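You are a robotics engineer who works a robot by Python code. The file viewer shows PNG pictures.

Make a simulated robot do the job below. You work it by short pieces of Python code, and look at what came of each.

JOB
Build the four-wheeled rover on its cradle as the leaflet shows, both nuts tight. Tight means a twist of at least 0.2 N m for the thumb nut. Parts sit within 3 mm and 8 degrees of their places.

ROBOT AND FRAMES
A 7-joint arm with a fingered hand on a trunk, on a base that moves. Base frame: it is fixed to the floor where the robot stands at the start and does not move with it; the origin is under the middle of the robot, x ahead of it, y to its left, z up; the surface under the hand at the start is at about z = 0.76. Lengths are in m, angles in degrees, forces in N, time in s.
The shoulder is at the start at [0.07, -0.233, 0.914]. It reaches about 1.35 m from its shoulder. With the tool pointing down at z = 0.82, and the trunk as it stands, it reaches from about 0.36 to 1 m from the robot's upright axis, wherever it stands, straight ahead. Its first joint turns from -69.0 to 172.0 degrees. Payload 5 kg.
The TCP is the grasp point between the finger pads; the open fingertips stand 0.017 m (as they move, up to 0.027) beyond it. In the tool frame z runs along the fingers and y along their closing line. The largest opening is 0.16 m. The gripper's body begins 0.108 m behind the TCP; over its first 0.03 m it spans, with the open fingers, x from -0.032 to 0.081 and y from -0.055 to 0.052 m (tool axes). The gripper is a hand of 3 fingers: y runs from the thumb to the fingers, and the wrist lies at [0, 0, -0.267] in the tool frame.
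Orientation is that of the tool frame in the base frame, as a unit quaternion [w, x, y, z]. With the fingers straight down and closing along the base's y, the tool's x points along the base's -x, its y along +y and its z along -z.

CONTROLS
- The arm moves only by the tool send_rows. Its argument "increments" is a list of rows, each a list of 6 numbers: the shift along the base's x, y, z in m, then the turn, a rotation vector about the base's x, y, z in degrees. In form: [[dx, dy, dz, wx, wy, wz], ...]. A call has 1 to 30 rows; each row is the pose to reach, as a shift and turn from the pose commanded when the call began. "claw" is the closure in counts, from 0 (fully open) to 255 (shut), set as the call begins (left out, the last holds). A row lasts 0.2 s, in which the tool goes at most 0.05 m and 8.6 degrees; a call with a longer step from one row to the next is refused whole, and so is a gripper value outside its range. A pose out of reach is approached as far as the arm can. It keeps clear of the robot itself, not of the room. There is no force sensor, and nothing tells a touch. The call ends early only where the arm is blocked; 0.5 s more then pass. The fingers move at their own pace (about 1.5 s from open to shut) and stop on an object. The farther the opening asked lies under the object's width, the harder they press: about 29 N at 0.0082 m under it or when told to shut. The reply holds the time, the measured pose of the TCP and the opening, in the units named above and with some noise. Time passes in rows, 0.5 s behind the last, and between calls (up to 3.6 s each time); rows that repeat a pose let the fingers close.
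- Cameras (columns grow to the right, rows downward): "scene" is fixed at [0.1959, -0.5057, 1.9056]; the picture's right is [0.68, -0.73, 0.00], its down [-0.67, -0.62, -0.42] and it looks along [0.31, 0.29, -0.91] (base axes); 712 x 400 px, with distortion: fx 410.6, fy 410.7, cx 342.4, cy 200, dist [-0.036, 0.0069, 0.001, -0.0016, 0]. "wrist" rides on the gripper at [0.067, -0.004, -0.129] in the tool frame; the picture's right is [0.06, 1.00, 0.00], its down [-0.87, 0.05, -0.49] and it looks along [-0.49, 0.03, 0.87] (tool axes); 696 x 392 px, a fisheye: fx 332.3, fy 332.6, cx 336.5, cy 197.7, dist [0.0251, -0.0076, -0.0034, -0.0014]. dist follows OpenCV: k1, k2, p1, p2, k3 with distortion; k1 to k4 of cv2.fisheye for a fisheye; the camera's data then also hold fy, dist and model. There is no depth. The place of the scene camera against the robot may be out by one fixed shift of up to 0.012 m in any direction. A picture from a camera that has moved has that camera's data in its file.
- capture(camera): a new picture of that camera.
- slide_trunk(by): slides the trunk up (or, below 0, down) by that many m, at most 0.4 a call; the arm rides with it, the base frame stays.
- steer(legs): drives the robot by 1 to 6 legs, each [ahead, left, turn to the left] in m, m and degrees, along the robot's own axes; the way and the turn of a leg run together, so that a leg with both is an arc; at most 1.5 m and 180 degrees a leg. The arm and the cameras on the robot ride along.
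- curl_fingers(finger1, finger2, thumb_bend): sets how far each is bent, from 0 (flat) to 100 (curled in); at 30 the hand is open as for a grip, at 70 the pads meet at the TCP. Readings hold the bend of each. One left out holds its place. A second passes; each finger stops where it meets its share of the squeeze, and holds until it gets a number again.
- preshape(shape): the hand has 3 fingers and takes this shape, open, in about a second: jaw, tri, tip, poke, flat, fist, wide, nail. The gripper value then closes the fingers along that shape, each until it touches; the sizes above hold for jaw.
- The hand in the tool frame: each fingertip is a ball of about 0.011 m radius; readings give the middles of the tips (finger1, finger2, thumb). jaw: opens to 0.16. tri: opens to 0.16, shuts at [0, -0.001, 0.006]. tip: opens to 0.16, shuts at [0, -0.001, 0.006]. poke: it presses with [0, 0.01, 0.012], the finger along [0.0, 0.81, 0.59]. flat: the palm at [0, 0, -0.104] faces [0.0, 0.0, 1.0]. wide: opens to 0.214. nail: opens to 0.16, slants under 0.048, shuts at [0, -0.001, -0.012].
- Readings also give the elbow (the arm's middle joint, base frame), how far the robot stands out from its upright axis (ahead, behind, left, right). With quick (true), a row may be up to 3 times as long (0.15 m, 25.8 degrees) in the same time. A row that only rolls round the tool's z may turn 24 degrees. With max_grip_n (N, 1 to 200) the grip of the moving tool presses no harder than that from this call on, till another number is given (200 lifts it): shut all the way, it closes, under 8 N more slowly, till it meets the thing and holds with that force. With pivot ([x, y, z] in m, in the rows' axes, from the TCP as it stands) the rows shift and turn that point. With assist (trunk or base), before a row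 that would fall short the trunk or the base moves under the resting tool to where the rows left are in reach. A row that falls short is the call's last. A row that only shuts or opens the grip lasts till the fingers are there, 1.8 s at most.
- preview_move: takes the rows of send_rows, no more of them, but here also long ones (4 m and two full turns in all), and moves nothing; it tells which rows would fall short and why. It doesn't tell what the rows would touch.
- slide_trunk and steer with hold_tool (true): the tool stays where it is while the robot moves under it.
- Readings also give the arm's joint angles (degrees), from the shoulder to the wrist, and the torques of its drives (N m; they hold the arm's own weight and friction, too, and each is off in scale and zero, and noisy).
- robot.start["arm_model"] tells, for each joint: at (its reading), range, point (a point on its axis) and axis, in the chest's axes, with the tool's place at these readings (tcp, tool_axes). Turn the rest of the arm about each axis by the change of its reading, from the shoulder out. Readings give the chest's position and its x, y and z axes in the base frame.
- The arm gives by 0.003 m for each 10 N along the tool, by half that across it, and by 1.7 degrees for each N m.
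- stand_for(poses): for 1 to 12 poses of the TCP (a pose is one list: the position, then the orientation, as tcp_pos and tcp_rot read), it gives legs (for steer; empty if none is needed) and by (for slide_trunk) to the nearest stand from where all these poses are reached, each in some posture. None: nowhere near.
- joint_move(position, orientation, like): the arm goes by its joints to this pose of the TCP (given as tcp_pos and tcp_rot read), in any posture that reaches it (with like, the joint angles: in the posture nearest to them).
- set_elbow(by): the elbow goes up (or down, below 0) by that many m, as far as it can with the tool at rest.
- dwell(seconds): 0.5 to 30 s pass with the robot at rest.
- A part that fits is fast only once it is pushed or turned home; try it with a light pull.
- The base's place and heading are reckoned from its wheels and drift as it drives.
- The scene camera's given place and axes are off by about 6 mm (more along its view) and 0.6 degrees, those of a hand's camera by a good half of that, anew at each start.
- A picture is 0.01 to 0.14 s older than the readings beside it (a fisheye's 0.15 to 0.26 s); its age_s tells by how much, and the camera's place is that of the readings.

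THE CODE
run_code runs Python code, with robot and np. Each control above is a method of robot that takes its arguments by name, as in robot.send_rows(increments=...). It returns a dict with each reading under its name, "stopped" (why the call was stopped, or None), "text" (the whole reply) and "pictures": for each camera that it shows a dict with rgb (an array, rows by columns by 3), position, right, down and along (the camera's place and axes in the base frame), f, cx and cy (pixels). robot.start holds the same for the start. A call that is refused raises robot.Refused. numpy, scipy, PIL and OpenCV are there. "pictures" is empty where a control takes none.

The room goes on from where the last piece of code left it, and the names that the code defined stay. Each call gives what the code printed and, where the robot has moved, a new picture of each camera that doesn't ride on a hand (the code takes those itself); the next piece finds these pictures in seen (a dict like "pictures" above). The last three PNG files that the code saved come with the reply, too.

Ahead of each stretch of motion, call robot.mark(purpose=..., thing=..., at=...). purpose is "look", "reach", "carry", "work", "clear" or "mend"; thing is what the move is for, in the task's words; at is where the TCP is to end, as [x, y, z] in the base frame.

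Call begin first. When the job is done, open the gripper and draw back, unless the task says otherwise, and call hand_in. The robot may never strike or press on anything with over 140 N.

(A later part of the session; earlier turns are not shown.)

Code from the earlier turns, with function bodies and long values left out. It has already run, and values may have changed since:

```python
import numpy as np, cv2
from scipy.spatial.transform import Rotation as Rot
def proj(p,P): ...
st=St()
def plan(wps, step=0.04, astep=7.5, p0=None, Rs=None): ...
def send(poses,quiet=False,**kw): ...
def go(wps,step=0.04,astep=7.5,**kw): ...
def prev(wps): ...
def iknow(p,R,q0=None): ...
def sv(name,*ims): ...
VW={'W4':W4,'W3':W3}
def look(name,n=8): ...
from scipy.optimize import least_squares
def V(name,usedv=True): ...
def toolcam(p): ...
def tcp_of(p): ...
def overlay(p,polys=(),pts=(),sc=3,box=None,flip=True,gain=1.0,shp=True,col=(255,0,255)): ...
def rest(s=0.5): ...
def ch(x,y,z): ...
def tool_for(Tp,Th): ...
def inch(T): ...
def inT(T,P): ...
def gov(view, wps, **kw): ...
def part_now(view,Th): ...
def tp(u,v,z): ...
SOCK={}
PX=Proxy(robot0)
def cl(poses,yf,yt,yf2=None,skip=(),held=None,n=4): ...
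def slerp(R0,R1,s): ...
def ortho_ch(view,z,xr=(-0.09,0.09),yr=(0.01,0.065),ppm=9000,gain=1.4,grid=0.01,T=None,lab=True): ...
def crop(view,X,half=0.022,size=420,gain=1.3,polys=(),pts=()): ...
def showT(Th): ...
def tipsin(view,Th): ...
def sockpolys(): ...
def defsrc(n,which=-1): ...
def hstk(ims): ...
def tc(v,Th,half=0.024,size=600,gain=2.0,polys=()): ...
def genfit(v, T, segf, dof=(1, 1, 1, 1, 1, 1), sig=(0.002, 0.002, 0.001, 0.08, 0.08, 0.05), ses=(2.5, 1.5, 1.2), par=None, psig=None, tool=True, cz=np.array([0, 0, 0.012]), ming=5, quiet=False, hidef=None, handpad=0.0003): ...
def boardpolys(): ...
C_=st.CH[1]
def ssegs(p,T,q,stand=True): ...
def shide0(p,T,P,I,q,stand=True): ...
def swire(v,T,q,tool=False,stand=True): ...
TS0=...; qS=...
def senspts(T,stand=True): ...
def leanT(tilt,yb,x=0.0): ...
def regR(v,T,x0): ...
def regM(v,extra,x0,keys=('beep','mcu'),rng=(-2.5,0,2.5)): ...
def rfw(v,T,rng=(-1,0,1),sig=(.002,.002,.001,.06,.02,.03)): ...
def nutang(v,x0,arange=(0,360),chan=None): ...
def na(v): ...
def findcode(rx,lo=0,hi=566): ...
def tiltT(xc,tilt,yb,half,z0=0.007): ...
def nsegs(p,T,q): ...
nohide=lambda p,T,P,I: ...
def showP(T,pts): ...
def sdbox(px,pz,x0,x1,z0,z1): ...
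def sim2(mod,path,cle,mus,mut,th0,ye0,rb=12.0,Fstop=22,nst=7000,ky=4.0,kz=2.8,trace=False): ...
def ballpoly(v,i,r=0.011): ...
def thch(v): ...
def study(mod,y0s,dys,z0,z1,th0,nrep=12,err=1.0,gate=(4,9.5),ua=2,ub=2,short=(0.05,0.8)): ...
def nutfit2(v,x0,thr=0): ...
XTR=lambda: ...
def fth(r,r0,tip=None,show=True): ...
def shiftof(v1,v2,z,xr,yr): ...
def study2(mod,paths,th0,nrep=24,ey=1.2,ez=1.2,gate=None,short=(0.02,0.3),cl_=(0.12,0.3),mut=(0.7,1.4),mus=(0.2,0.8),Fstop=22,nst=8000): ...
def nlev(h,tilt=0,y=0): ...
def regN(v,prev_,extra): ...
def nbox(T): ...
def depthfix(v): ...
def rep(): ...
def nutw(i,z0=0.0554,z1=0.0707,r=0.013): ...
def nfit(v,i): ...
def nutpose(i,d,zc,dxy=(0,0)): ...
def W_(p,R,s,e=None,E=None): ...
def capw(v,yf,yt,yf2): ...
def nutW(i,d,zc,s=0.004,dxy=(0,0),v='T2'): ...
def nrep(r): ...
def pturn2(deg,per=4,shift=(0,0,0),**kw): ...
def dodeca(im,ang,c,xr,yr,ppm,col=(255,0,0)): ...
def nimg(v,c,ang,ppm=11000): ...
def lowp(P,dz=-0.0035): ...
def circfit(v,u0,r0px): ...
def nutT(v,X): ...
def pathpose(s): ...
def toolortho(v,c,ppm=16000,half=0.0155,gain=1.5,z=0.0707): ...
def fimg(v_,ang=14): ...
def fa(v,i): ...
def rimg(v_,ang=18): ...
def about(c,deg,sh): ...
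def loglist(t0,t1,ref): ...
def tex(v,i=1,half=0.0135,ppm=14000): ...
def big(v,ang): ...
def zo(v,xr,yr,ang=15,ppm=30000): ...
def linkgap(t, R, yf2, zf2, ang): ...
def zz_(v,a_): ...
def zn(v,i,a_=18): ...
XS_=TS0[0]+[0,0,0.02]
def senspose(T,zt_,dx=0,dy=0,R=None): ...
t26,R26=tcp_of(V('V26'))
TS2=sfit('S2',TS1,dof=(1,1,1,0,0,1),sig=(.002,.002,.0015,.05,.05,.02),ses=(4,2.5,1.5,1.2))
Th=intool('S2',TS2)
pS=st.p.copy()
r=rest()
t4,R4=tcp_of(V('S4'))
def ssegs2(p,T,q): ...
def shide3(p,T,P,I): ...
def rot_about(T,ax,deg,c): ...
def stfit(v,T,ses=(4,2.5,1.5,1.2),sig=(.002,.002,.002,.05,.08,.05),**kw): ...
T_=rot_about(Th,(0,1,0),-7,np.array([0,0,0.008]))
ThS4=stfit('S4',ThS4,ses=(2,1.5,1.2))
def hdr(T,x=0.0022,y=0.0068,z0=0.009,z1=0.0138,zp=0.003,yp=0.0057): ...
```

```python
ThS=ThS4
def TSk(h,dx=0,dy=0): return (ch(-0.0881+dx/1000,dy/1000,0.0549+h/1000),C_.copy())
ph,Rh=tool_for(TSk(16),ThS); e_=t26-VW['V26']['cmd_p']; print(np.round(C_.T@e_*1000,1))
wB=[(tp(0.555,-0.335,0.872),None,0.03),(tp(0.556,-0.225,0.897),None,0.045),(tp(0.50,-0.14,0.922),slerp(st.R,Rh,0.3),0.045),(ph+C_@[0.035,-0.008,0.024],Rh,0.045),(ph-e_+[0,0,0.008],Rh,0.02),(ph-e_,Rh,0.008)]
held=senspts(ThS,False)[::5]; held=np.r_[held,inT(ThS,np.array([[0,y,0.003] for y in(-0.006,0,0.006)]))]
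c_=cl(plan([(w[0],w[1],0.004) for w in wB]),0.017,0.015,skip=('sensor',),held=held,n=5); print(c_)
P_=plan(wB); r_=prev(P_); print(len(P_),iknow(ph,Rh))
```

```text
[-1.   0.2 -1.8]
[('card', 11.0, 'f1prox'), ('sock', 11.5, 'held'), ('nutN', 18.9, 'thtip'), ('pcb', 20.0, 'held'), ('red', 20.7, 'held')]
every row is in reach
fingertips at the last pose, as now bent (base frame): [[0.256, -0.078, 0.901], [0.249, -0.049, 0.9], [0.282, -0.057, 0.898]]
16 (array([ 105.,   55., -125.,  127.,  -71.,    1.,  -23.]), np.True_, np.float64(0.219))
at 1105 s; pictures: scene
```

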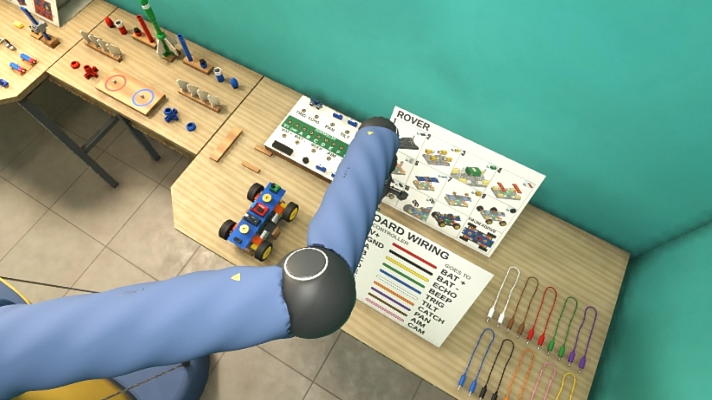

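```python
PX.mark(purpose='carry',thing='ultrasonic sensor',at=tool_for(TSk(0),ThS)[0].tolist())
r=send(P_,quiet=True); r=rest(); rfree=r; print(r['bend'],r['fingertips'],r['joint angles'])
look('S5',n=24); st.dv['S5']=np.zeros(6)
ThS5=stfit('S5',ThS); showT(ThS5); tipsin('S5',ThS5)
sv('a.png',overlay(V('S5'),nutw(0,0.0707)+sockpolys()+boardpolys(),sc=2.2,gain=1.5))
sv('b.png',hstk([tc('S5',ThS5,half=0.04,size=750,gain=1.8,polys=pp) for pp in((),swire('S5',ThS5,qS,True,False)+hdr(ThS5))]))
print(defsrc('XTR')); print(SOCK)
```

```text
[66.0, 67.0, 70.0] [[0.015, 0.0174, 0.0086], [-0.0149, 0.0172, 0.008], [-0.0006, -0.0146, 0.0063]] [103.4, 56.3, -122.3, 126.7, -72.9, 0.4, -23.5]
 fit S5 n 106 / 496 d [ -0.4   0.4  -2.3 105.   -9.4 -18.1] sd [ 0.14  0.31  0.74 16.13  4.98  3.78] edges [None, None, None, None, None, None, None, None, None, None, None, None, None, None, -0.11, 0.09, 0.06, -0.52, None, -0.6, -0.07, -0.02, None, None, 0.25, -0.53, 0.29, None, -0.04, None, 0.0, None]
  in tool [-3.6 -7.9 34.8] yaw 91.9 up [7.2 8.8]
  tips in part [[-20.4, -15.4, 31.8], [-21.1, 14.3, 28.7], [11.0, 0.8, 27.2]]
None
{'mot': array([0.00069334, 0.03168853, 0.02091491, 0.0084189 ]), 'mcu': array([-0.03055156, -0.00966529,  0.02146472,  0.00884845]), 'beep': array([0.08022415, 0.1029864 , 0.01198325, 0.00824251]), 'sens': array([-0.092 , -0.084 ,  0.011 ,  0.0085])}
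at 1109 s; pictures: scene, a.png, b.png
```

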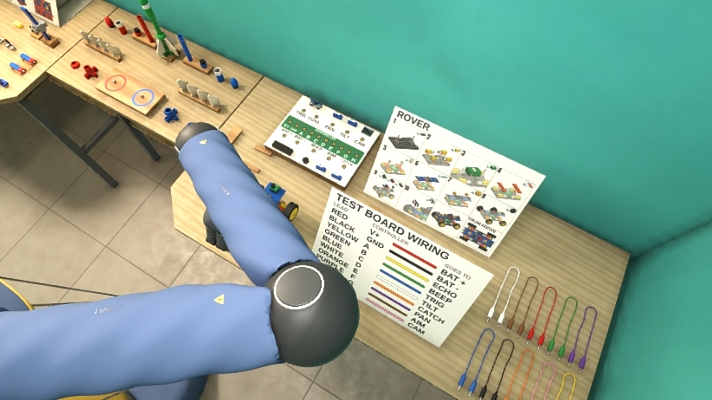

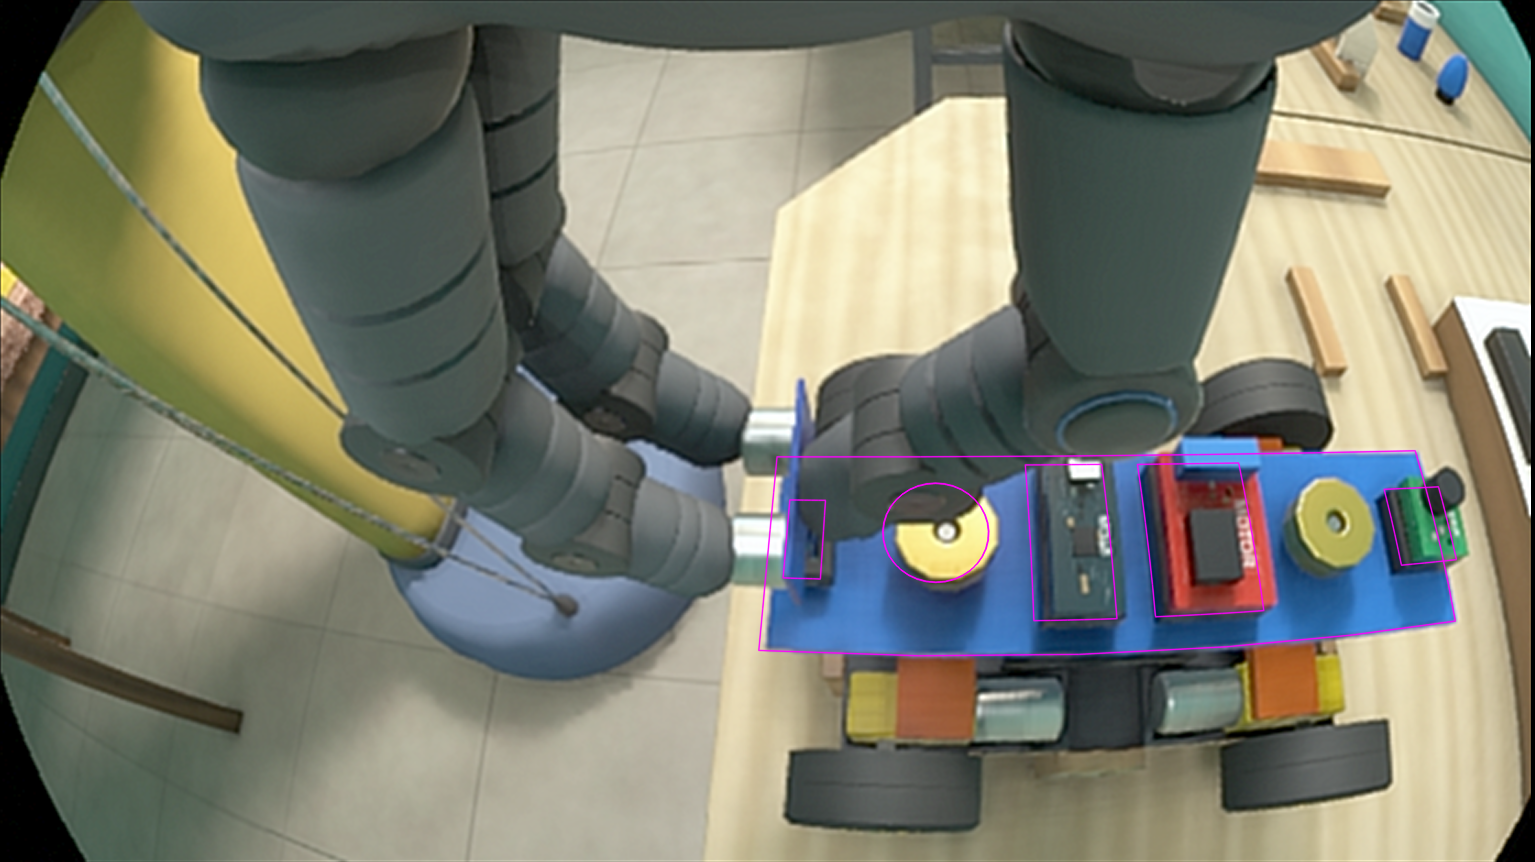

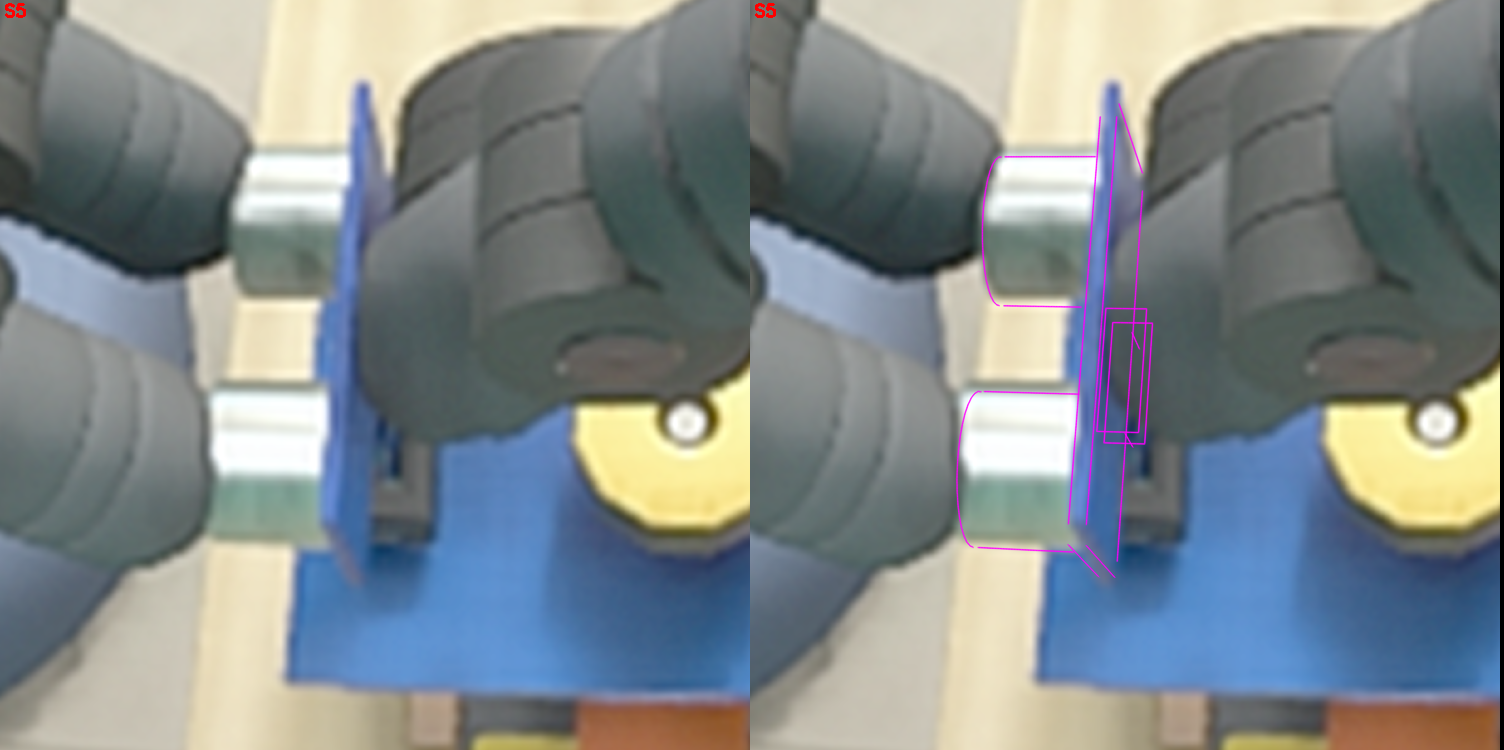

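```python
look('S5',n=48); st.dv['S5']=np.zeros(6); t5,R5=tcp_of(V('S5'))
heldW=inT((t5,R5),senspts(ThS,False))
st.rx['S5p']=st.rx['V26'].copy(); st.rx['S5p'][:3]=C_@[-0.0035,0.001,-0.0015]
regN('S5','S5p',XTR()+[heldW]); print(nfit('S5',0),nfit('S5',1))
Tw=part_now('S5',ThS)
def slotp(z=0.0639,x=-0.0881): return [inT(st.CH,np.array([[x-a,-b,z],[x+a,-b,z],[x+a,b,z],[x-a,b,z],[x-a,-b,z]])) for a,b in((0.0011,0.0064),(0.00475,0.0108))]
box=(325,165,405,280)
sv('a.png',hstk([overlay(V('S4'),sc=6,box=box,gain=1.7),overlay(V('S5'),sc=6,box=box,gain=1.7),overlay(V('S5'),[inT(tcp_of(V('S5')),q) for q in swire('S5',ThS,qS,True,False)+hdr(ThS)]+slotp(),sc=6,box=box,gain=1.7)]))
sv('b.png',overlay(V('S5'),nutw(0,0.0707)+nutw(1,0.0707)+sockpolys()+boardpolys(),sc=4,box=(320,180,696,330),gain=1.5))
print(defsrc('overlay'))
```

```text
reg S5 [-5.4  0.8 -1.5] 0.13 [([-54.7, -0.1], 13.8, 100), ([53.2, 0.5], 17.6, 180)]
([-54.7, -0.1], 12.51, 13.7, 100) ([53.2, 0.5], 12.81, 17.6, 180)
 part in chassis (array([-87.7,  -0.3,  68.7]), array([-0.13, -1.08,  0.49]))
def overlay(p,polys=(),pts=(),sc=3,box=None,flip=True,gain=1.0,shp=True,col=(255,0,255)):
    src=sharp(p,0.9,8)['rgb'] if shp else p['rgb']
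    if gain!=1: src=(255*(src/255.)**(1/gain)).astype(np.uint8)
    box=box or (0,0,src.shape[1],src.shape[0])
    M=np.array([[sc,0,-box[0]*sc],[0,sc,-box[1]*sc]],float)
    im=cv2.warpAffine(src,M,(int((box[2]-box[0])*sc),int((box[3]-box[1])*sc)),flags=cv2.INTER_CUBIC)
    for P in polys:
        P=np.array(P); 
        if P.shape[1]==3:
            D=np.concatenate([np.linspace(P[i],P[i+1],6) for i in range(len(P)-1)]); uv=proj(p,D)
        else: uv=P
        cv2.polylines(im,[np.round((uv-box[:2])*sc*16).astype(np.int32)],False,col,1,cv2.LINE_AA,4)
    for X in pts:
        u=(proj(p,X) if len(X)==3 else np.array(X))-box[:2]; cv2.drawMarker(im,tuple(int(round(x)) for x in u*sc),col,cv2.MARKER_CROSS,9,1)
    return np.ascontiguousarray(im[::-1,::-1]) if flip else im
at 1109 s; pictures: a.png, b.png
```

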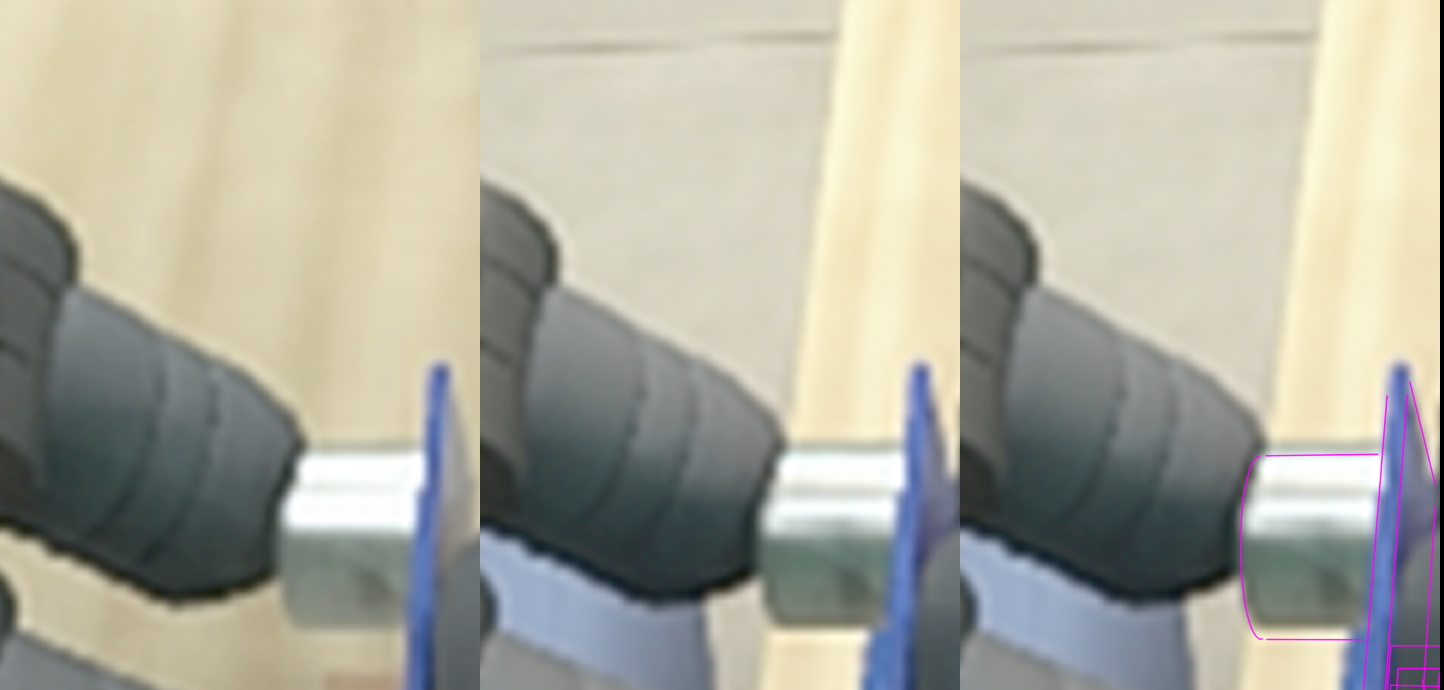

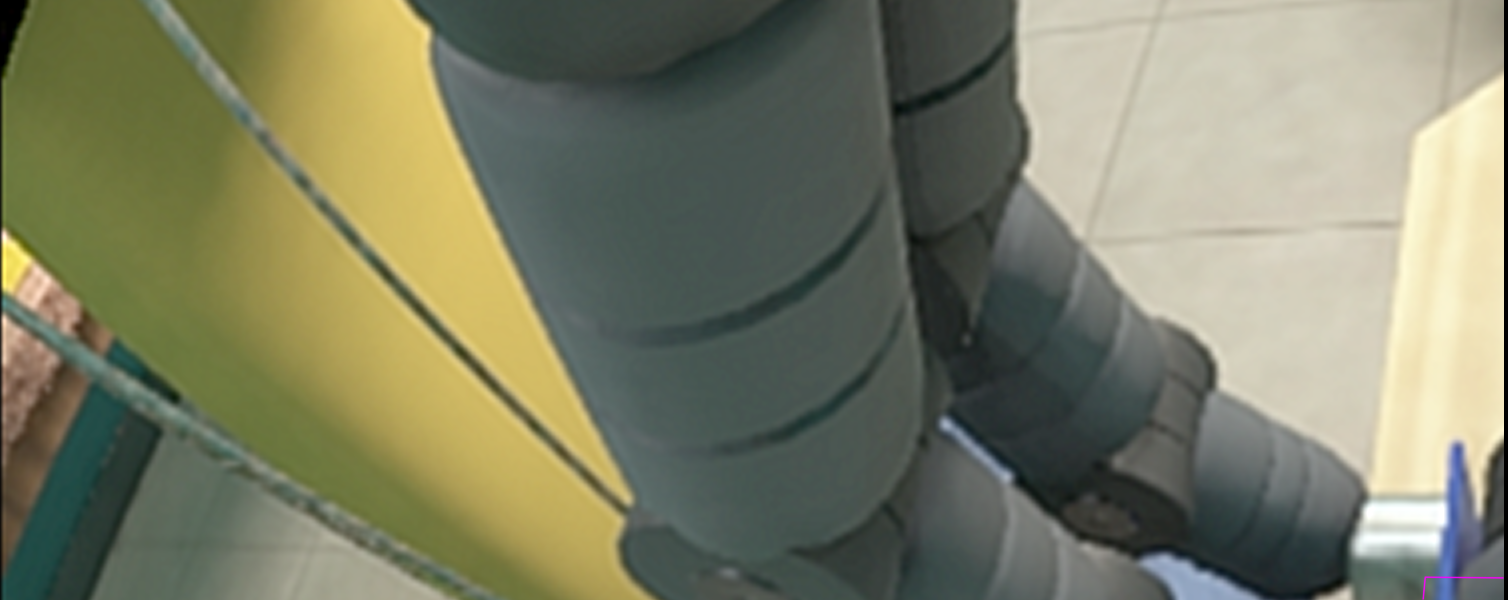

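```python
box=(306,112,372,227)
def sov(v,Th,slot=True,sc=7.5,gain=1.7,box=box): return overlay(V(v),[inT(tcp_of(V(v)),q) for q in swire(v,Th,qS,True,False)+hdr(Th)]+(slotp() if slot else []),sc=sc,box=box,gain=gain)
sv('a.png',hstk([overlay(V('S4'),sc=7.5,box=box,gain=1.7),overlay(V('S5'),sc=7.5,box=box,gain=1.7),sov('S5',ThS)]))
sv('b.png',overlay(V('S5'),nutw(0,0.0707)+nutw(1,0.0707)+sockpolys()+boardpolys(),sc=4,box=(0,62,376,212),gain=1.5))
```

```text
at 1109 s; pictures: a.png, b.png
```

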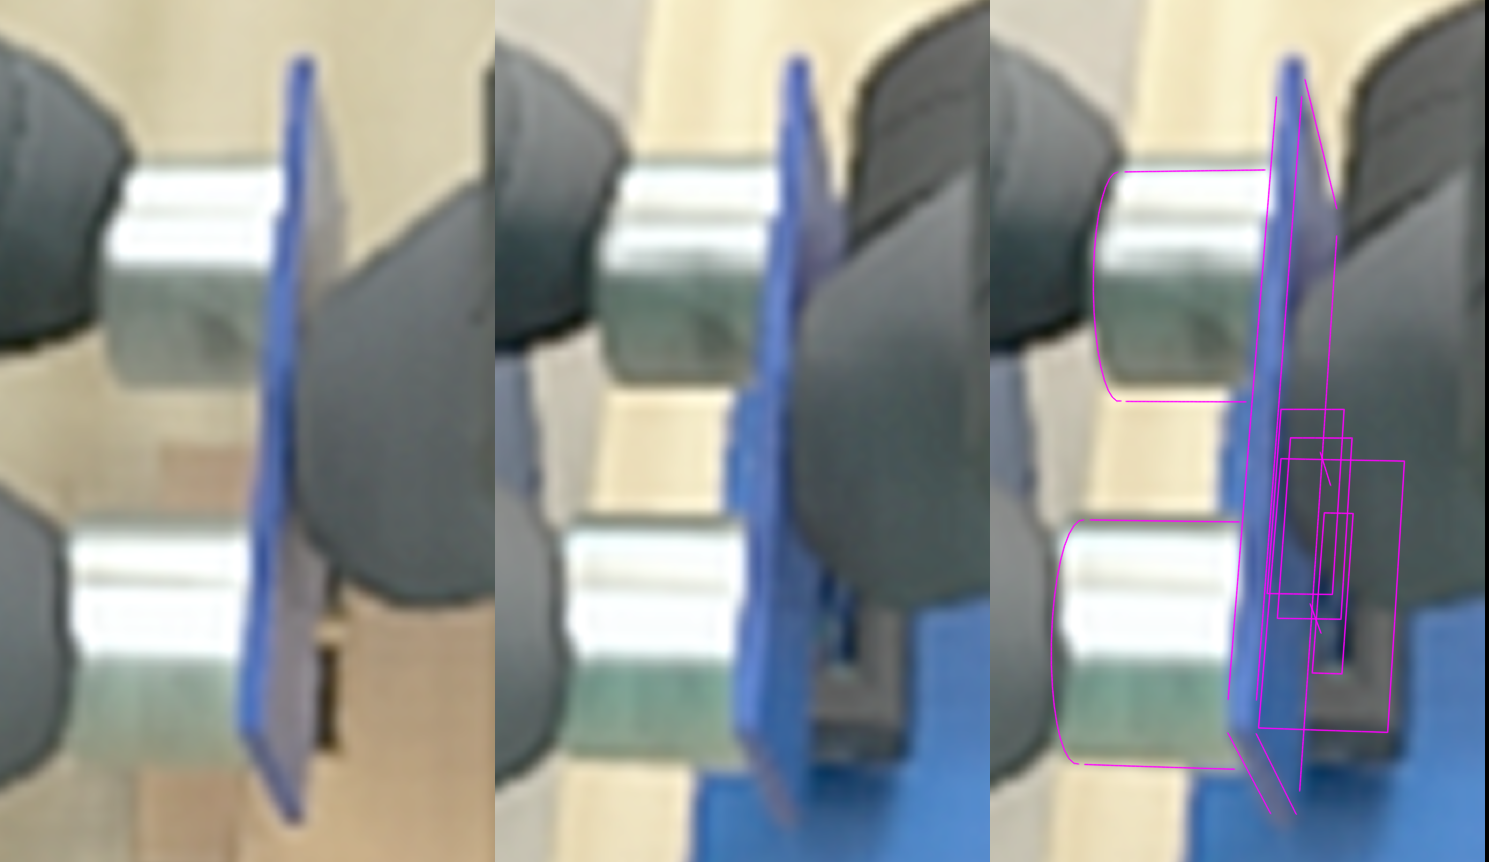

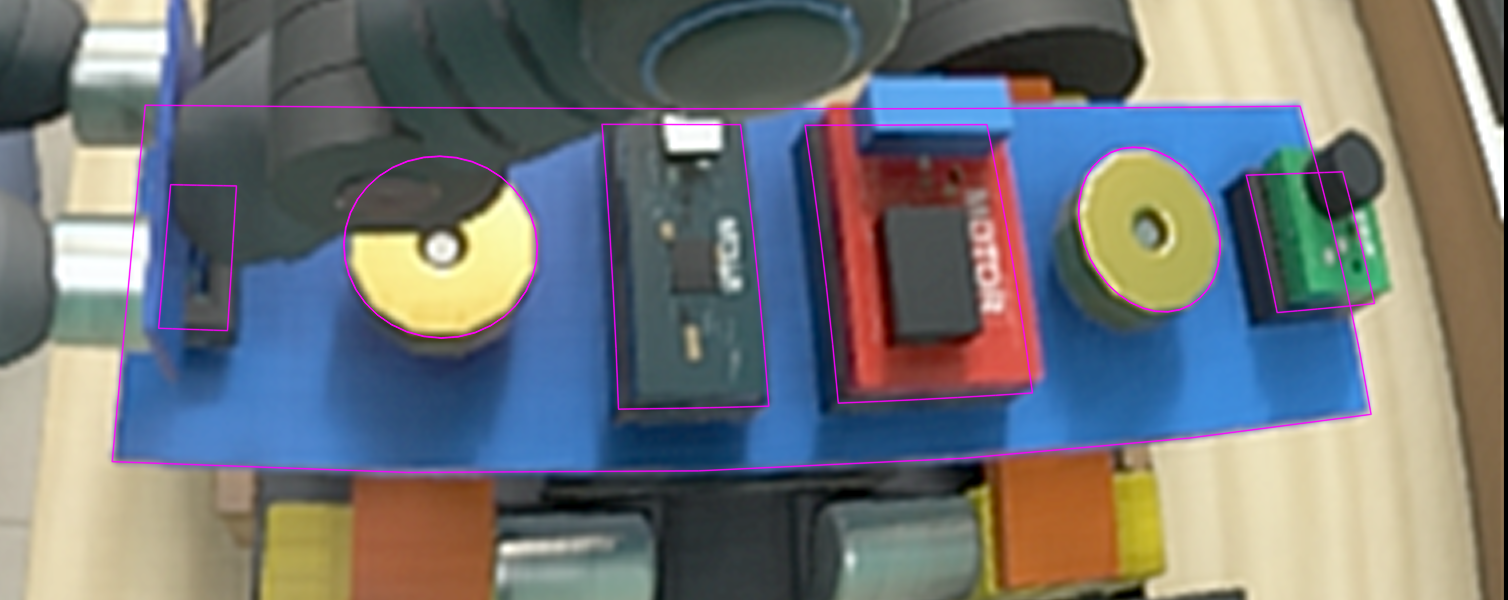

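```python
def unfl(X,Y,sc=7.5,box=box): return np.array([box[2]-(X+1)/sc,box[3]-(Y+1)/sc])
def prof(v,X0,X1,Y0,Y1):
    im=overlay(V(v),sc=7.5,box=box,gain=1.0,shp=False).astype(float); return im[Y0:Y1,X0:X1].mean(1)
for v in('S4','S5'):
    for nm,a in(('farfar',(150,260,130,190)),('farnear',(150,240,360,415)),('nearfar',(100,210,490,545)),('nearnear',(100,190,735,790))):
        P=prof(v,*a); g=np.linalg.norm(np.gradient(P,axis=0),axis=1); k=[i for i in range(1,len(g)-1) if g[i]>=g[i-1] and g[i]>g[i+1] and g[i]>1]
        print(v,nm,[(a[2]+i,round(g[i],1),int(np.sign(np.gradient(P.sum(1))[i]))) for i in k])
pt=toolcam(VW['S5'])
def cany(T,s_,k,x=-0.007,r=0.008,yc=0.013,zc=0.0206):
    c=T[1].T@(pt['position']-T[0]); a0=np.arctan2(c[2]-zc,c[1]-s_*yc); da=np.arccos(r/np.hypot(c[2]-zc,c[1]-s_*yc))
    return proj(pt,inT(T,np.array([[x,s_*yc+r*np.cos(a0+k*da),zc+r*np.sin(a0+k*da)]]))[0])
def toY(u): return (box[3]-u[1])*7.5-1
def toX(u): return (box[2]-u[0])*7.5-1
def rep_(T):
    print(' cans',[round(toY(cany(T,s_,k))) for s_,k in((1,-1),(1,1),(-1,-1),(-1,1))],'corners',[(round(toX(u)),round(toY(u))) for u in proj(pt,inT(T,np.array([[0,.0225,.0326],[0,-.0225,.0326],[0,-.0225,.0136],[0,.0225,.0136],[0,-0.0057,0.003]])))])
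rep_(ThS); rep_(T_)
```

```text
S4 farfar [(142, np.float64(1.3), -1), (150, np.float64(3.1), -1), (157, np.float64(1.7), -1), (166, np.float64(7.9), 1), (170, np.float64(11.5), 1), (172, np.float64(11.1), 1), (177, np.float64(7.5), 1), (186, np.float64(1.7), 1)]
S4 farnear [(365, np.float64(1.4), 1), (374, np.float64(2.3), 1), (382, np.float64(4.7), 1), (389, np.float64(6.0), 1), (395, np.float64(4.8), 1), (403, np.float64(1.2), 1)]
S4 nearfar [(502, np.float64(1.2), -1), (509, np.float64(1.4), -1), (517, np.float64(2.5), 1), (524, np.float64(6.2), 1), (532, np.float64(10.3), 1), (539, np.float64(11.4), 1)]
S4 nearnear [(763, np.float64(1.0), 1)]
S5 farfar [(142, np.float64(3.1), -1), (150, np.float64(5.7), -1), (154, np.float64(4.3), -1), (166, np.float64(8.2), 1), (170, np.float64(11.0), 1), (177, np.float64(5.6), 1), (187, np.float64(1.1), 1)]
S5 farnear [(373, np.float64(2.6), 1), (382, np.float64(11.3), 1), (389, np.float64(15.4), 1), (395, np.float64(10.8), 1), (409, np.float64(1.8), -1)]
S5 nearfar [(502, np.float64(4.1), -1), (510, np.float64(11.7), -1), (514, np.float64(10.2), -1), (530, np.float64(14.5), 1), (532, np.float64(14.2), 1), (537, np.float64(11.6), 1)]
S5 nearnear [(749, np.float64(2.2), 1), (757, np.float64(8.4), 1), (763, np.float64(10.3), 1), (770, np.float64(8.0), 1), (778, np.float64(3.1), 1)]
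 cans [167, 402, 520, 771] corners [(300, 70), (248, 733), (294, 822), (336, 212), (331, 633)]
 cans [168, 405, 521, 775] corners [(295, 68), (254, 730), (292, 827), (325, 217), (322, 641)]
at 1109 s; pictures: none, as the robot has not moved
```

```python
def mv(T,x):
    Q=T[1]@Rot.from_rotvec(np.radians(x[3:6])).as_matrix(); c=np.array([0,0,.023]); return (T[0]+T[1]@(c+np.array(x[:3])/1000)-Q@c,Q)
def rs(x):
    T=mv(ThS,x); zc=x[6]/1000
    a=np.array([toY(cany(T,s_,k,zc=zc)) for s_,k in((1,-1),(1,1),(-1,-1),(-1,1))])-[151,389,511,763]
    U=proj(pt,inT(T,np.array([[0,.0225,.0326],[0,-.0225,.0326],[0,-.0225,.0136],[0.0008,.0225,.0136],[0,0.0,.0326]])))
    b=np.array([[toX(u),toY(u)] for u in U[:4]])-[[302,58],[250,733],[294,825],[345,208]]
    return np.r_[a/2,(b/[[1.5,3],[1.5,4],[1.5,3],[2,6]]).ravel(),x[:6]/[1,2,3,2,2,1],(x[6]-23.1)/0.7]
s=least_squares(rs,np.r_[np.zeros(6),23.1]); print(np.round(s.x,2),np.round(np.sqrt(np.diag(np.linalg.inv(s.jac.T@s.jac))),2),np.round(s.fun,1))
ThS2=mv(ThS,s.x); showT(ThS2); rep_(ThS2); tipsin('S5',ThS2)
qS[10]=s.x[6]/1000; qS[7]=0.008; qS[9]=0.013; qS[4]=0.0225
Tw=part_now('S5',ThS2); print('pins',inch((Tw[0]+Tw[1]@[0,0,0.003],Tw[1]))[0])
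xr,yr=(-0.100,-0.076),(-0.018,0.008)
o=ortho_ch('S5',0.0639,xr,yr,ppm=30000,gain=2.2,grid=0.002)
sv('a.png',hstk([o,sov('S5',ThS2)[:o.shape[0]]]))
```

```text
[ 0.37 -0.63  1.95 -0.11  0.58  0.1  21.96] [0.12 0.26 0.62 0.59 0.31 0.16 0.3 ] [-0.5  0.2 -1.   0.9 -0.5  1.3  0.3 -0.  -0.3 -0.6  0.6 -0.2  0.4 -0.3
  0.7 -0.1  0.3  0.1 -1.6]
  in tool [-0.2 -7.5 30.8] yaw 90.7 up [1.1 7.6]
 cans [160, 398, 517, 771] corners [(301, 62), (250, 733), (294, 823), (335, 207), (329, 633)]
  tips in part [[-21.6, -15.0, 25.6], [-21.7, 14.9, 25.6], [10.2, 0.9, 23.3]]
 part in chassis (array([-87.6,  -1. ,  70.6]), array([-0.24, -0.5 ,  0.59]))
pins [-87.6  -1.   73.6]
at 1109 s; pictures: a.png
```

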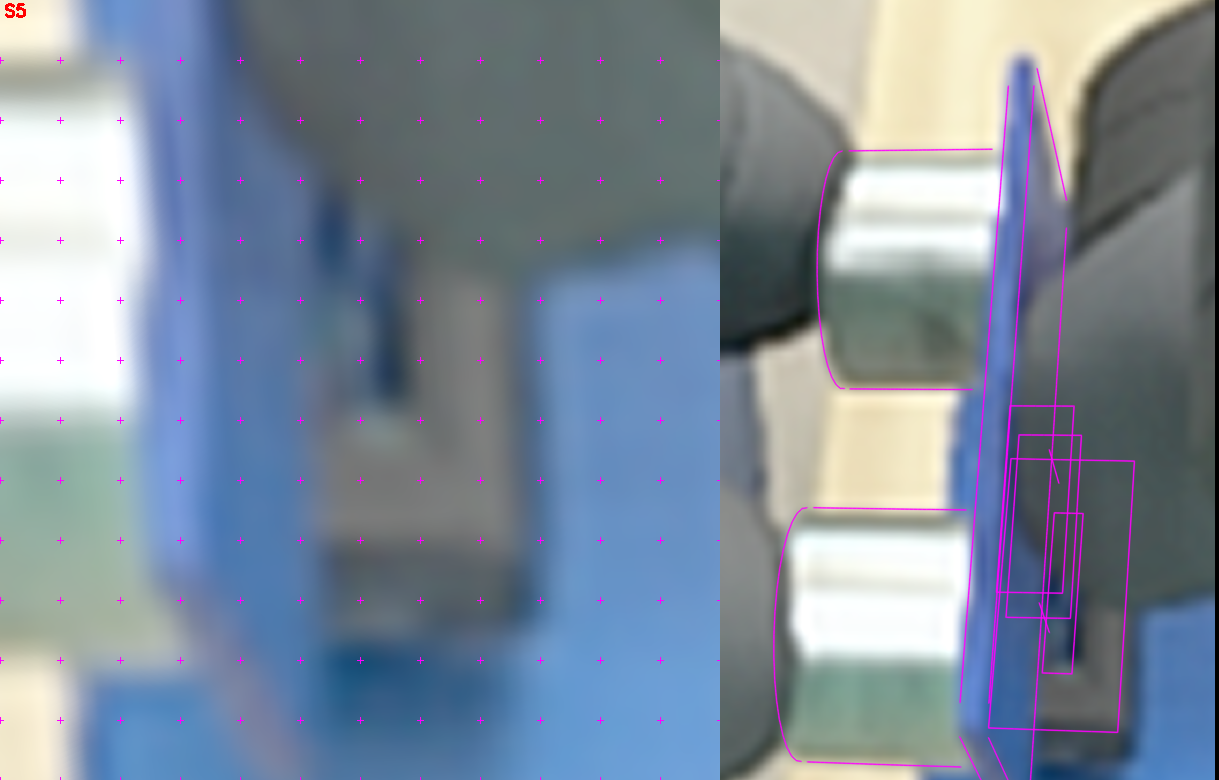

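```python
ThS=ThS2
g=tool_for(TSk(8.0,0.6,0.6),ThS)
r=gov('S5',[(g[0]+[0,0,0.003],g[1],0.005),(g[0],g[1],0.003)],quiet=True); r=rest(); F_=nrep(r)
def slook(v,pv_,n=32):
    look(v,n=n); st.dv[v]=np.zeros(6); heldW=inT(tcp_of(V(v)),senspts(ThS,False)); regN(v,pv_,XTR()+[heldW]); Tw=part_now(v,ThS)
    print('  pins',inch((Tw[0]+Tw[1]@[0,0,0.003],Tw[1]))[0]); o=ortho_ch(v,0.0639,(-0.100,-0.076),(-0.018,0.008),ppm=30000,gain=2.2,grid=0.002)
    sv('a.png',hstk([o,overlay(V(v),sc=7.5,box=box,gain=1.7)[:o.shape[0]]])); sv('b.png',sov(v,ThS)); return Tw
Tw=slook('S6','S5')
```

```text
F [0.  0.3 0.5] tw 0.04 J7 -23.3 [[17.0, 9.0], [17.0, 8.0], [-15.0, 6.0]] [ 0.7  1.6 -6.2]
 reg S6 [-5.  -0.  -2.9] 0.01 [([-54.7, -0.2], 14.7, 90), ([53.2, 0.6], 16.8, 180)]
 part in chassis (array([-86.7,   0.5,  63.5]), array([ 0.02,  0.04, -0.22]))
  pins [-86.7   0.5  66.5]
at 1110 s; pictures: scene, a.png, b.png
```

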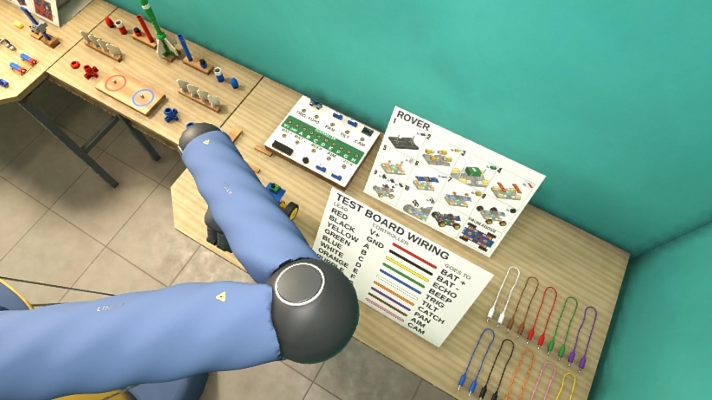

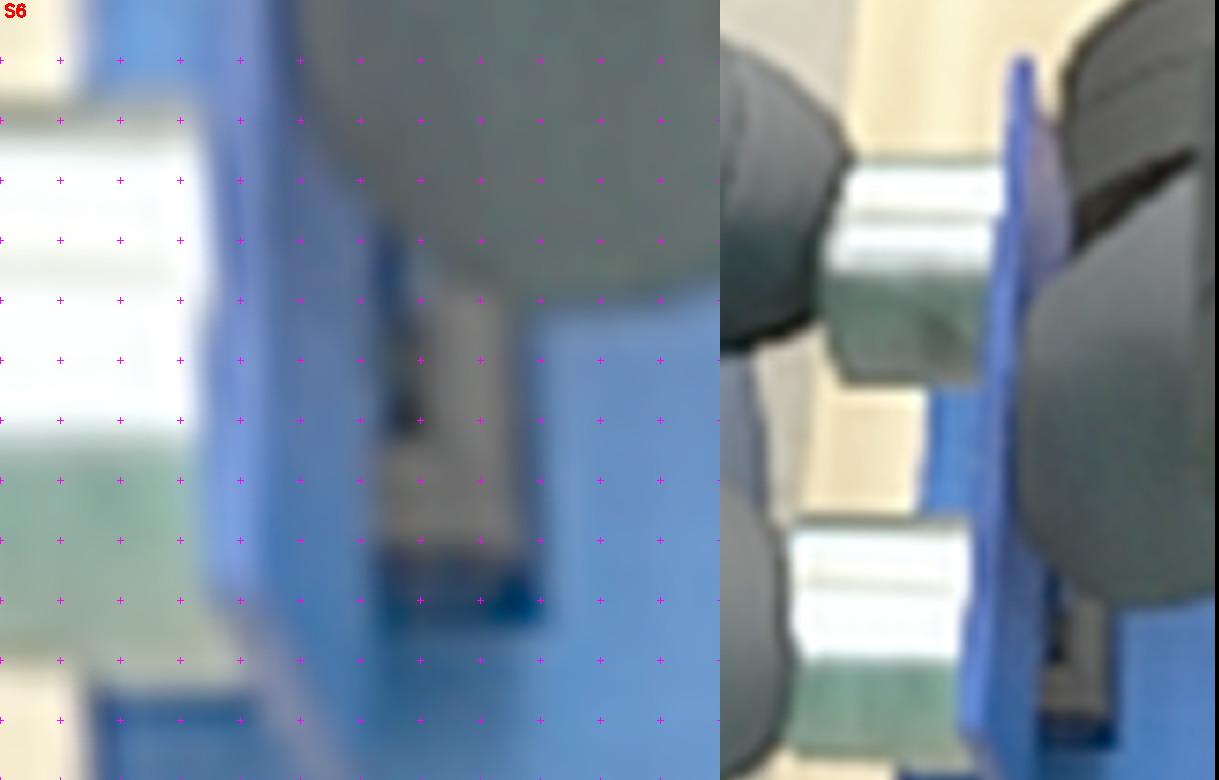

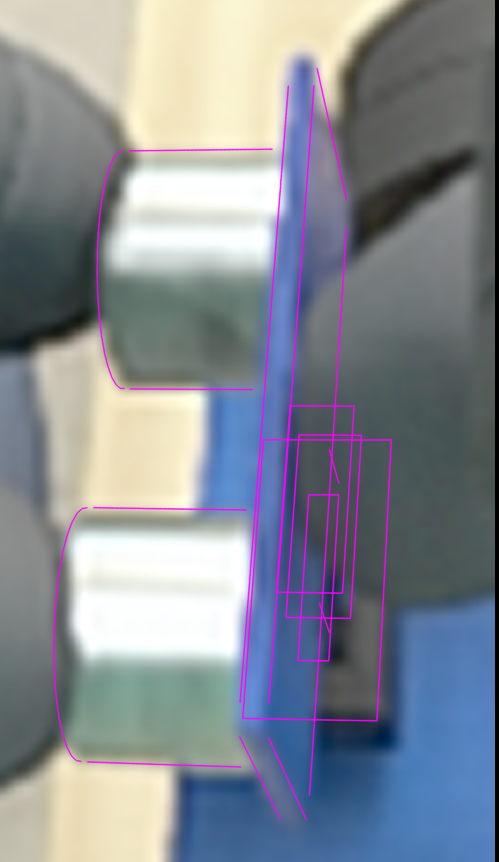

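```python
rfree=r; pI=st.p+C_@[-0.0006,0,0]
r=go([(pI+[0,0,-0.0012],None,0.002),(pI+[0,0,-0.0055],None,0.0015)],quiet=True); r=rest(); F_=nrep(r)
Tw=slook('S7','S6')
```

```text
F [ 0.4  0.8 -1.7] tw 0.06 J7 -23.2 [[17.0, 9.0], [17.0, 8.0], [-15.0, 6.0]] [-1.1  1.2 -4.5]
 reg S7 [-6.   0.2 -2.9] 0.02 [([-54.7, -0.1], 12.6, 90), ([53.2, 0.5], 17.5, 180)]
 part in chassis (array([-87.7,   1.6,  58.4]), array([-0.12,  0.05, -0.25]))
  pins [-87.7   1.6  61.4]
at 1112 s; pictures: scene, a.png, b.png
```

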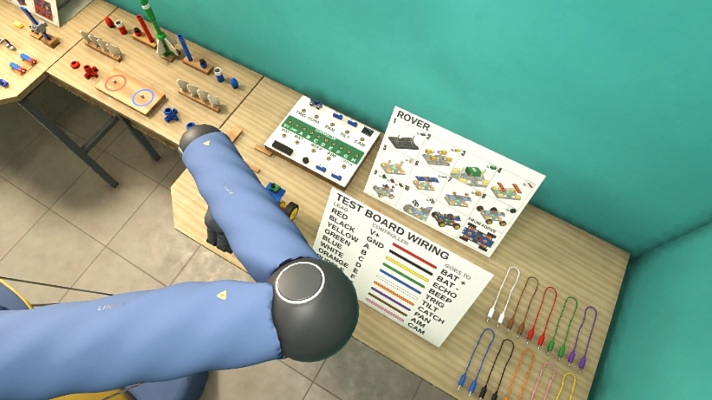

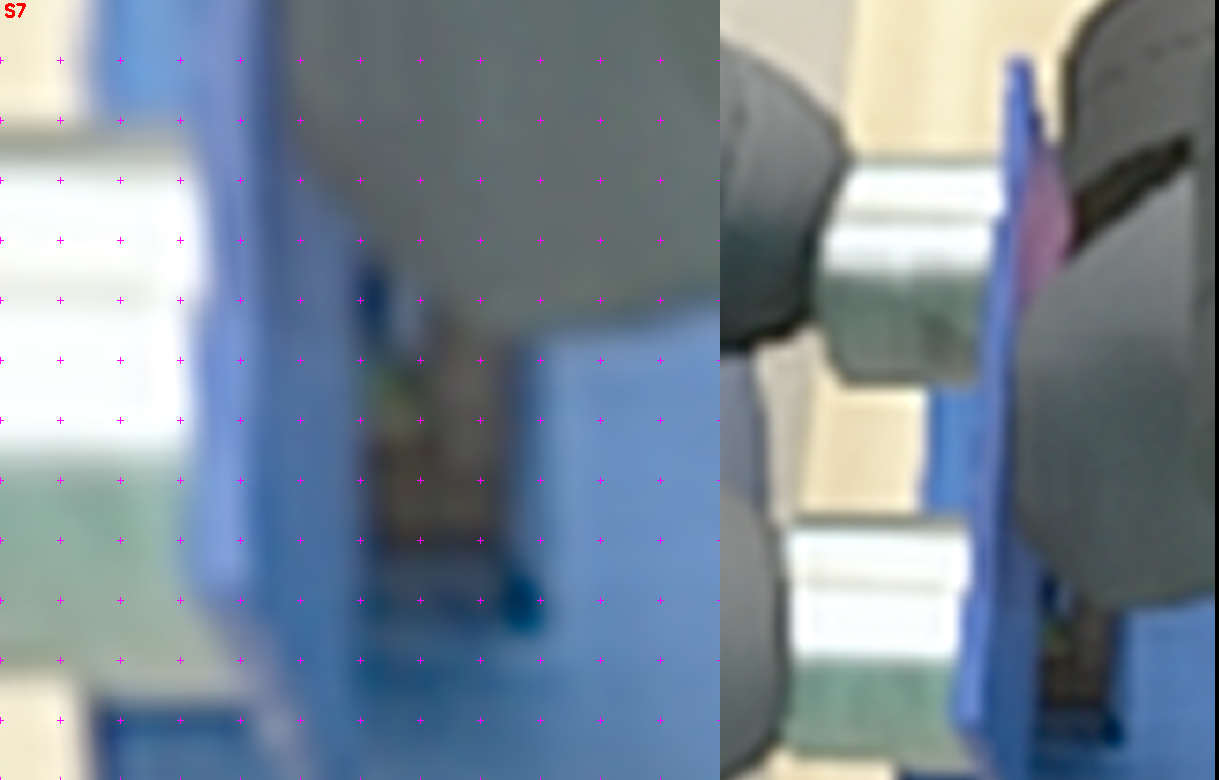

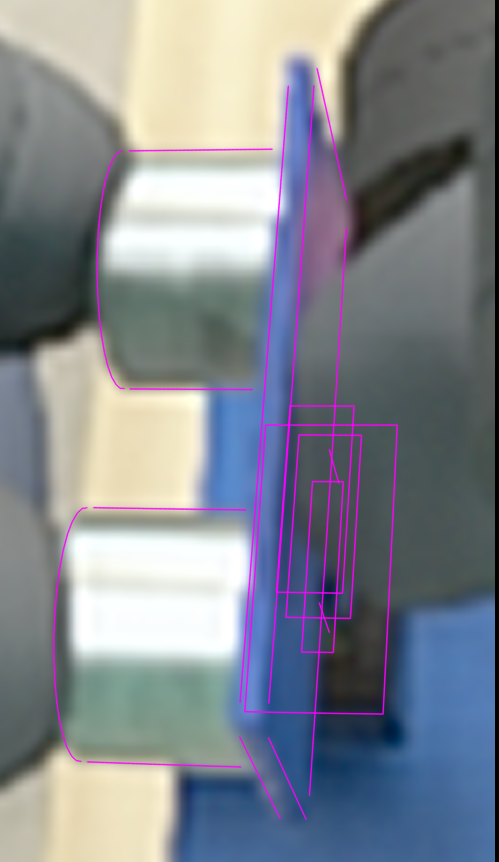

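```python
r=go([(st.p+C_@[0.0001,-0.0008,-0.003],None,0.0015)],quiet=True); r=rest(); F_=nrep(r)
Tw=slook('S8','S7')
sv('c.png',hstk([overlay(V(v),sc=7.5,box=box,gain=1.7) for v in('S6','S7','S8')]))
```

```text
F [ 1.4 -0.1 -5.4] tw 0.02 J7 -23.5 [[17.0, 8.0], [17.0, 8.0], [-14.0, 4.0]] [-0.8  0.9 -6.3]
 reg S8 [-5.2  0.1 -3. ] -0.03 [([-54.7, -0.1], 13.5, 87), ([53.2, 0.5], 17.1, 180)]
 part in chassis (array([-87.6,   1.5,  56. ]), array([ 0.  , -0.05, -0.25]))
  pins [-87.6   1.5  59. ]
at 1113 s; pictures: scene, a.png, b.png, c.png
```

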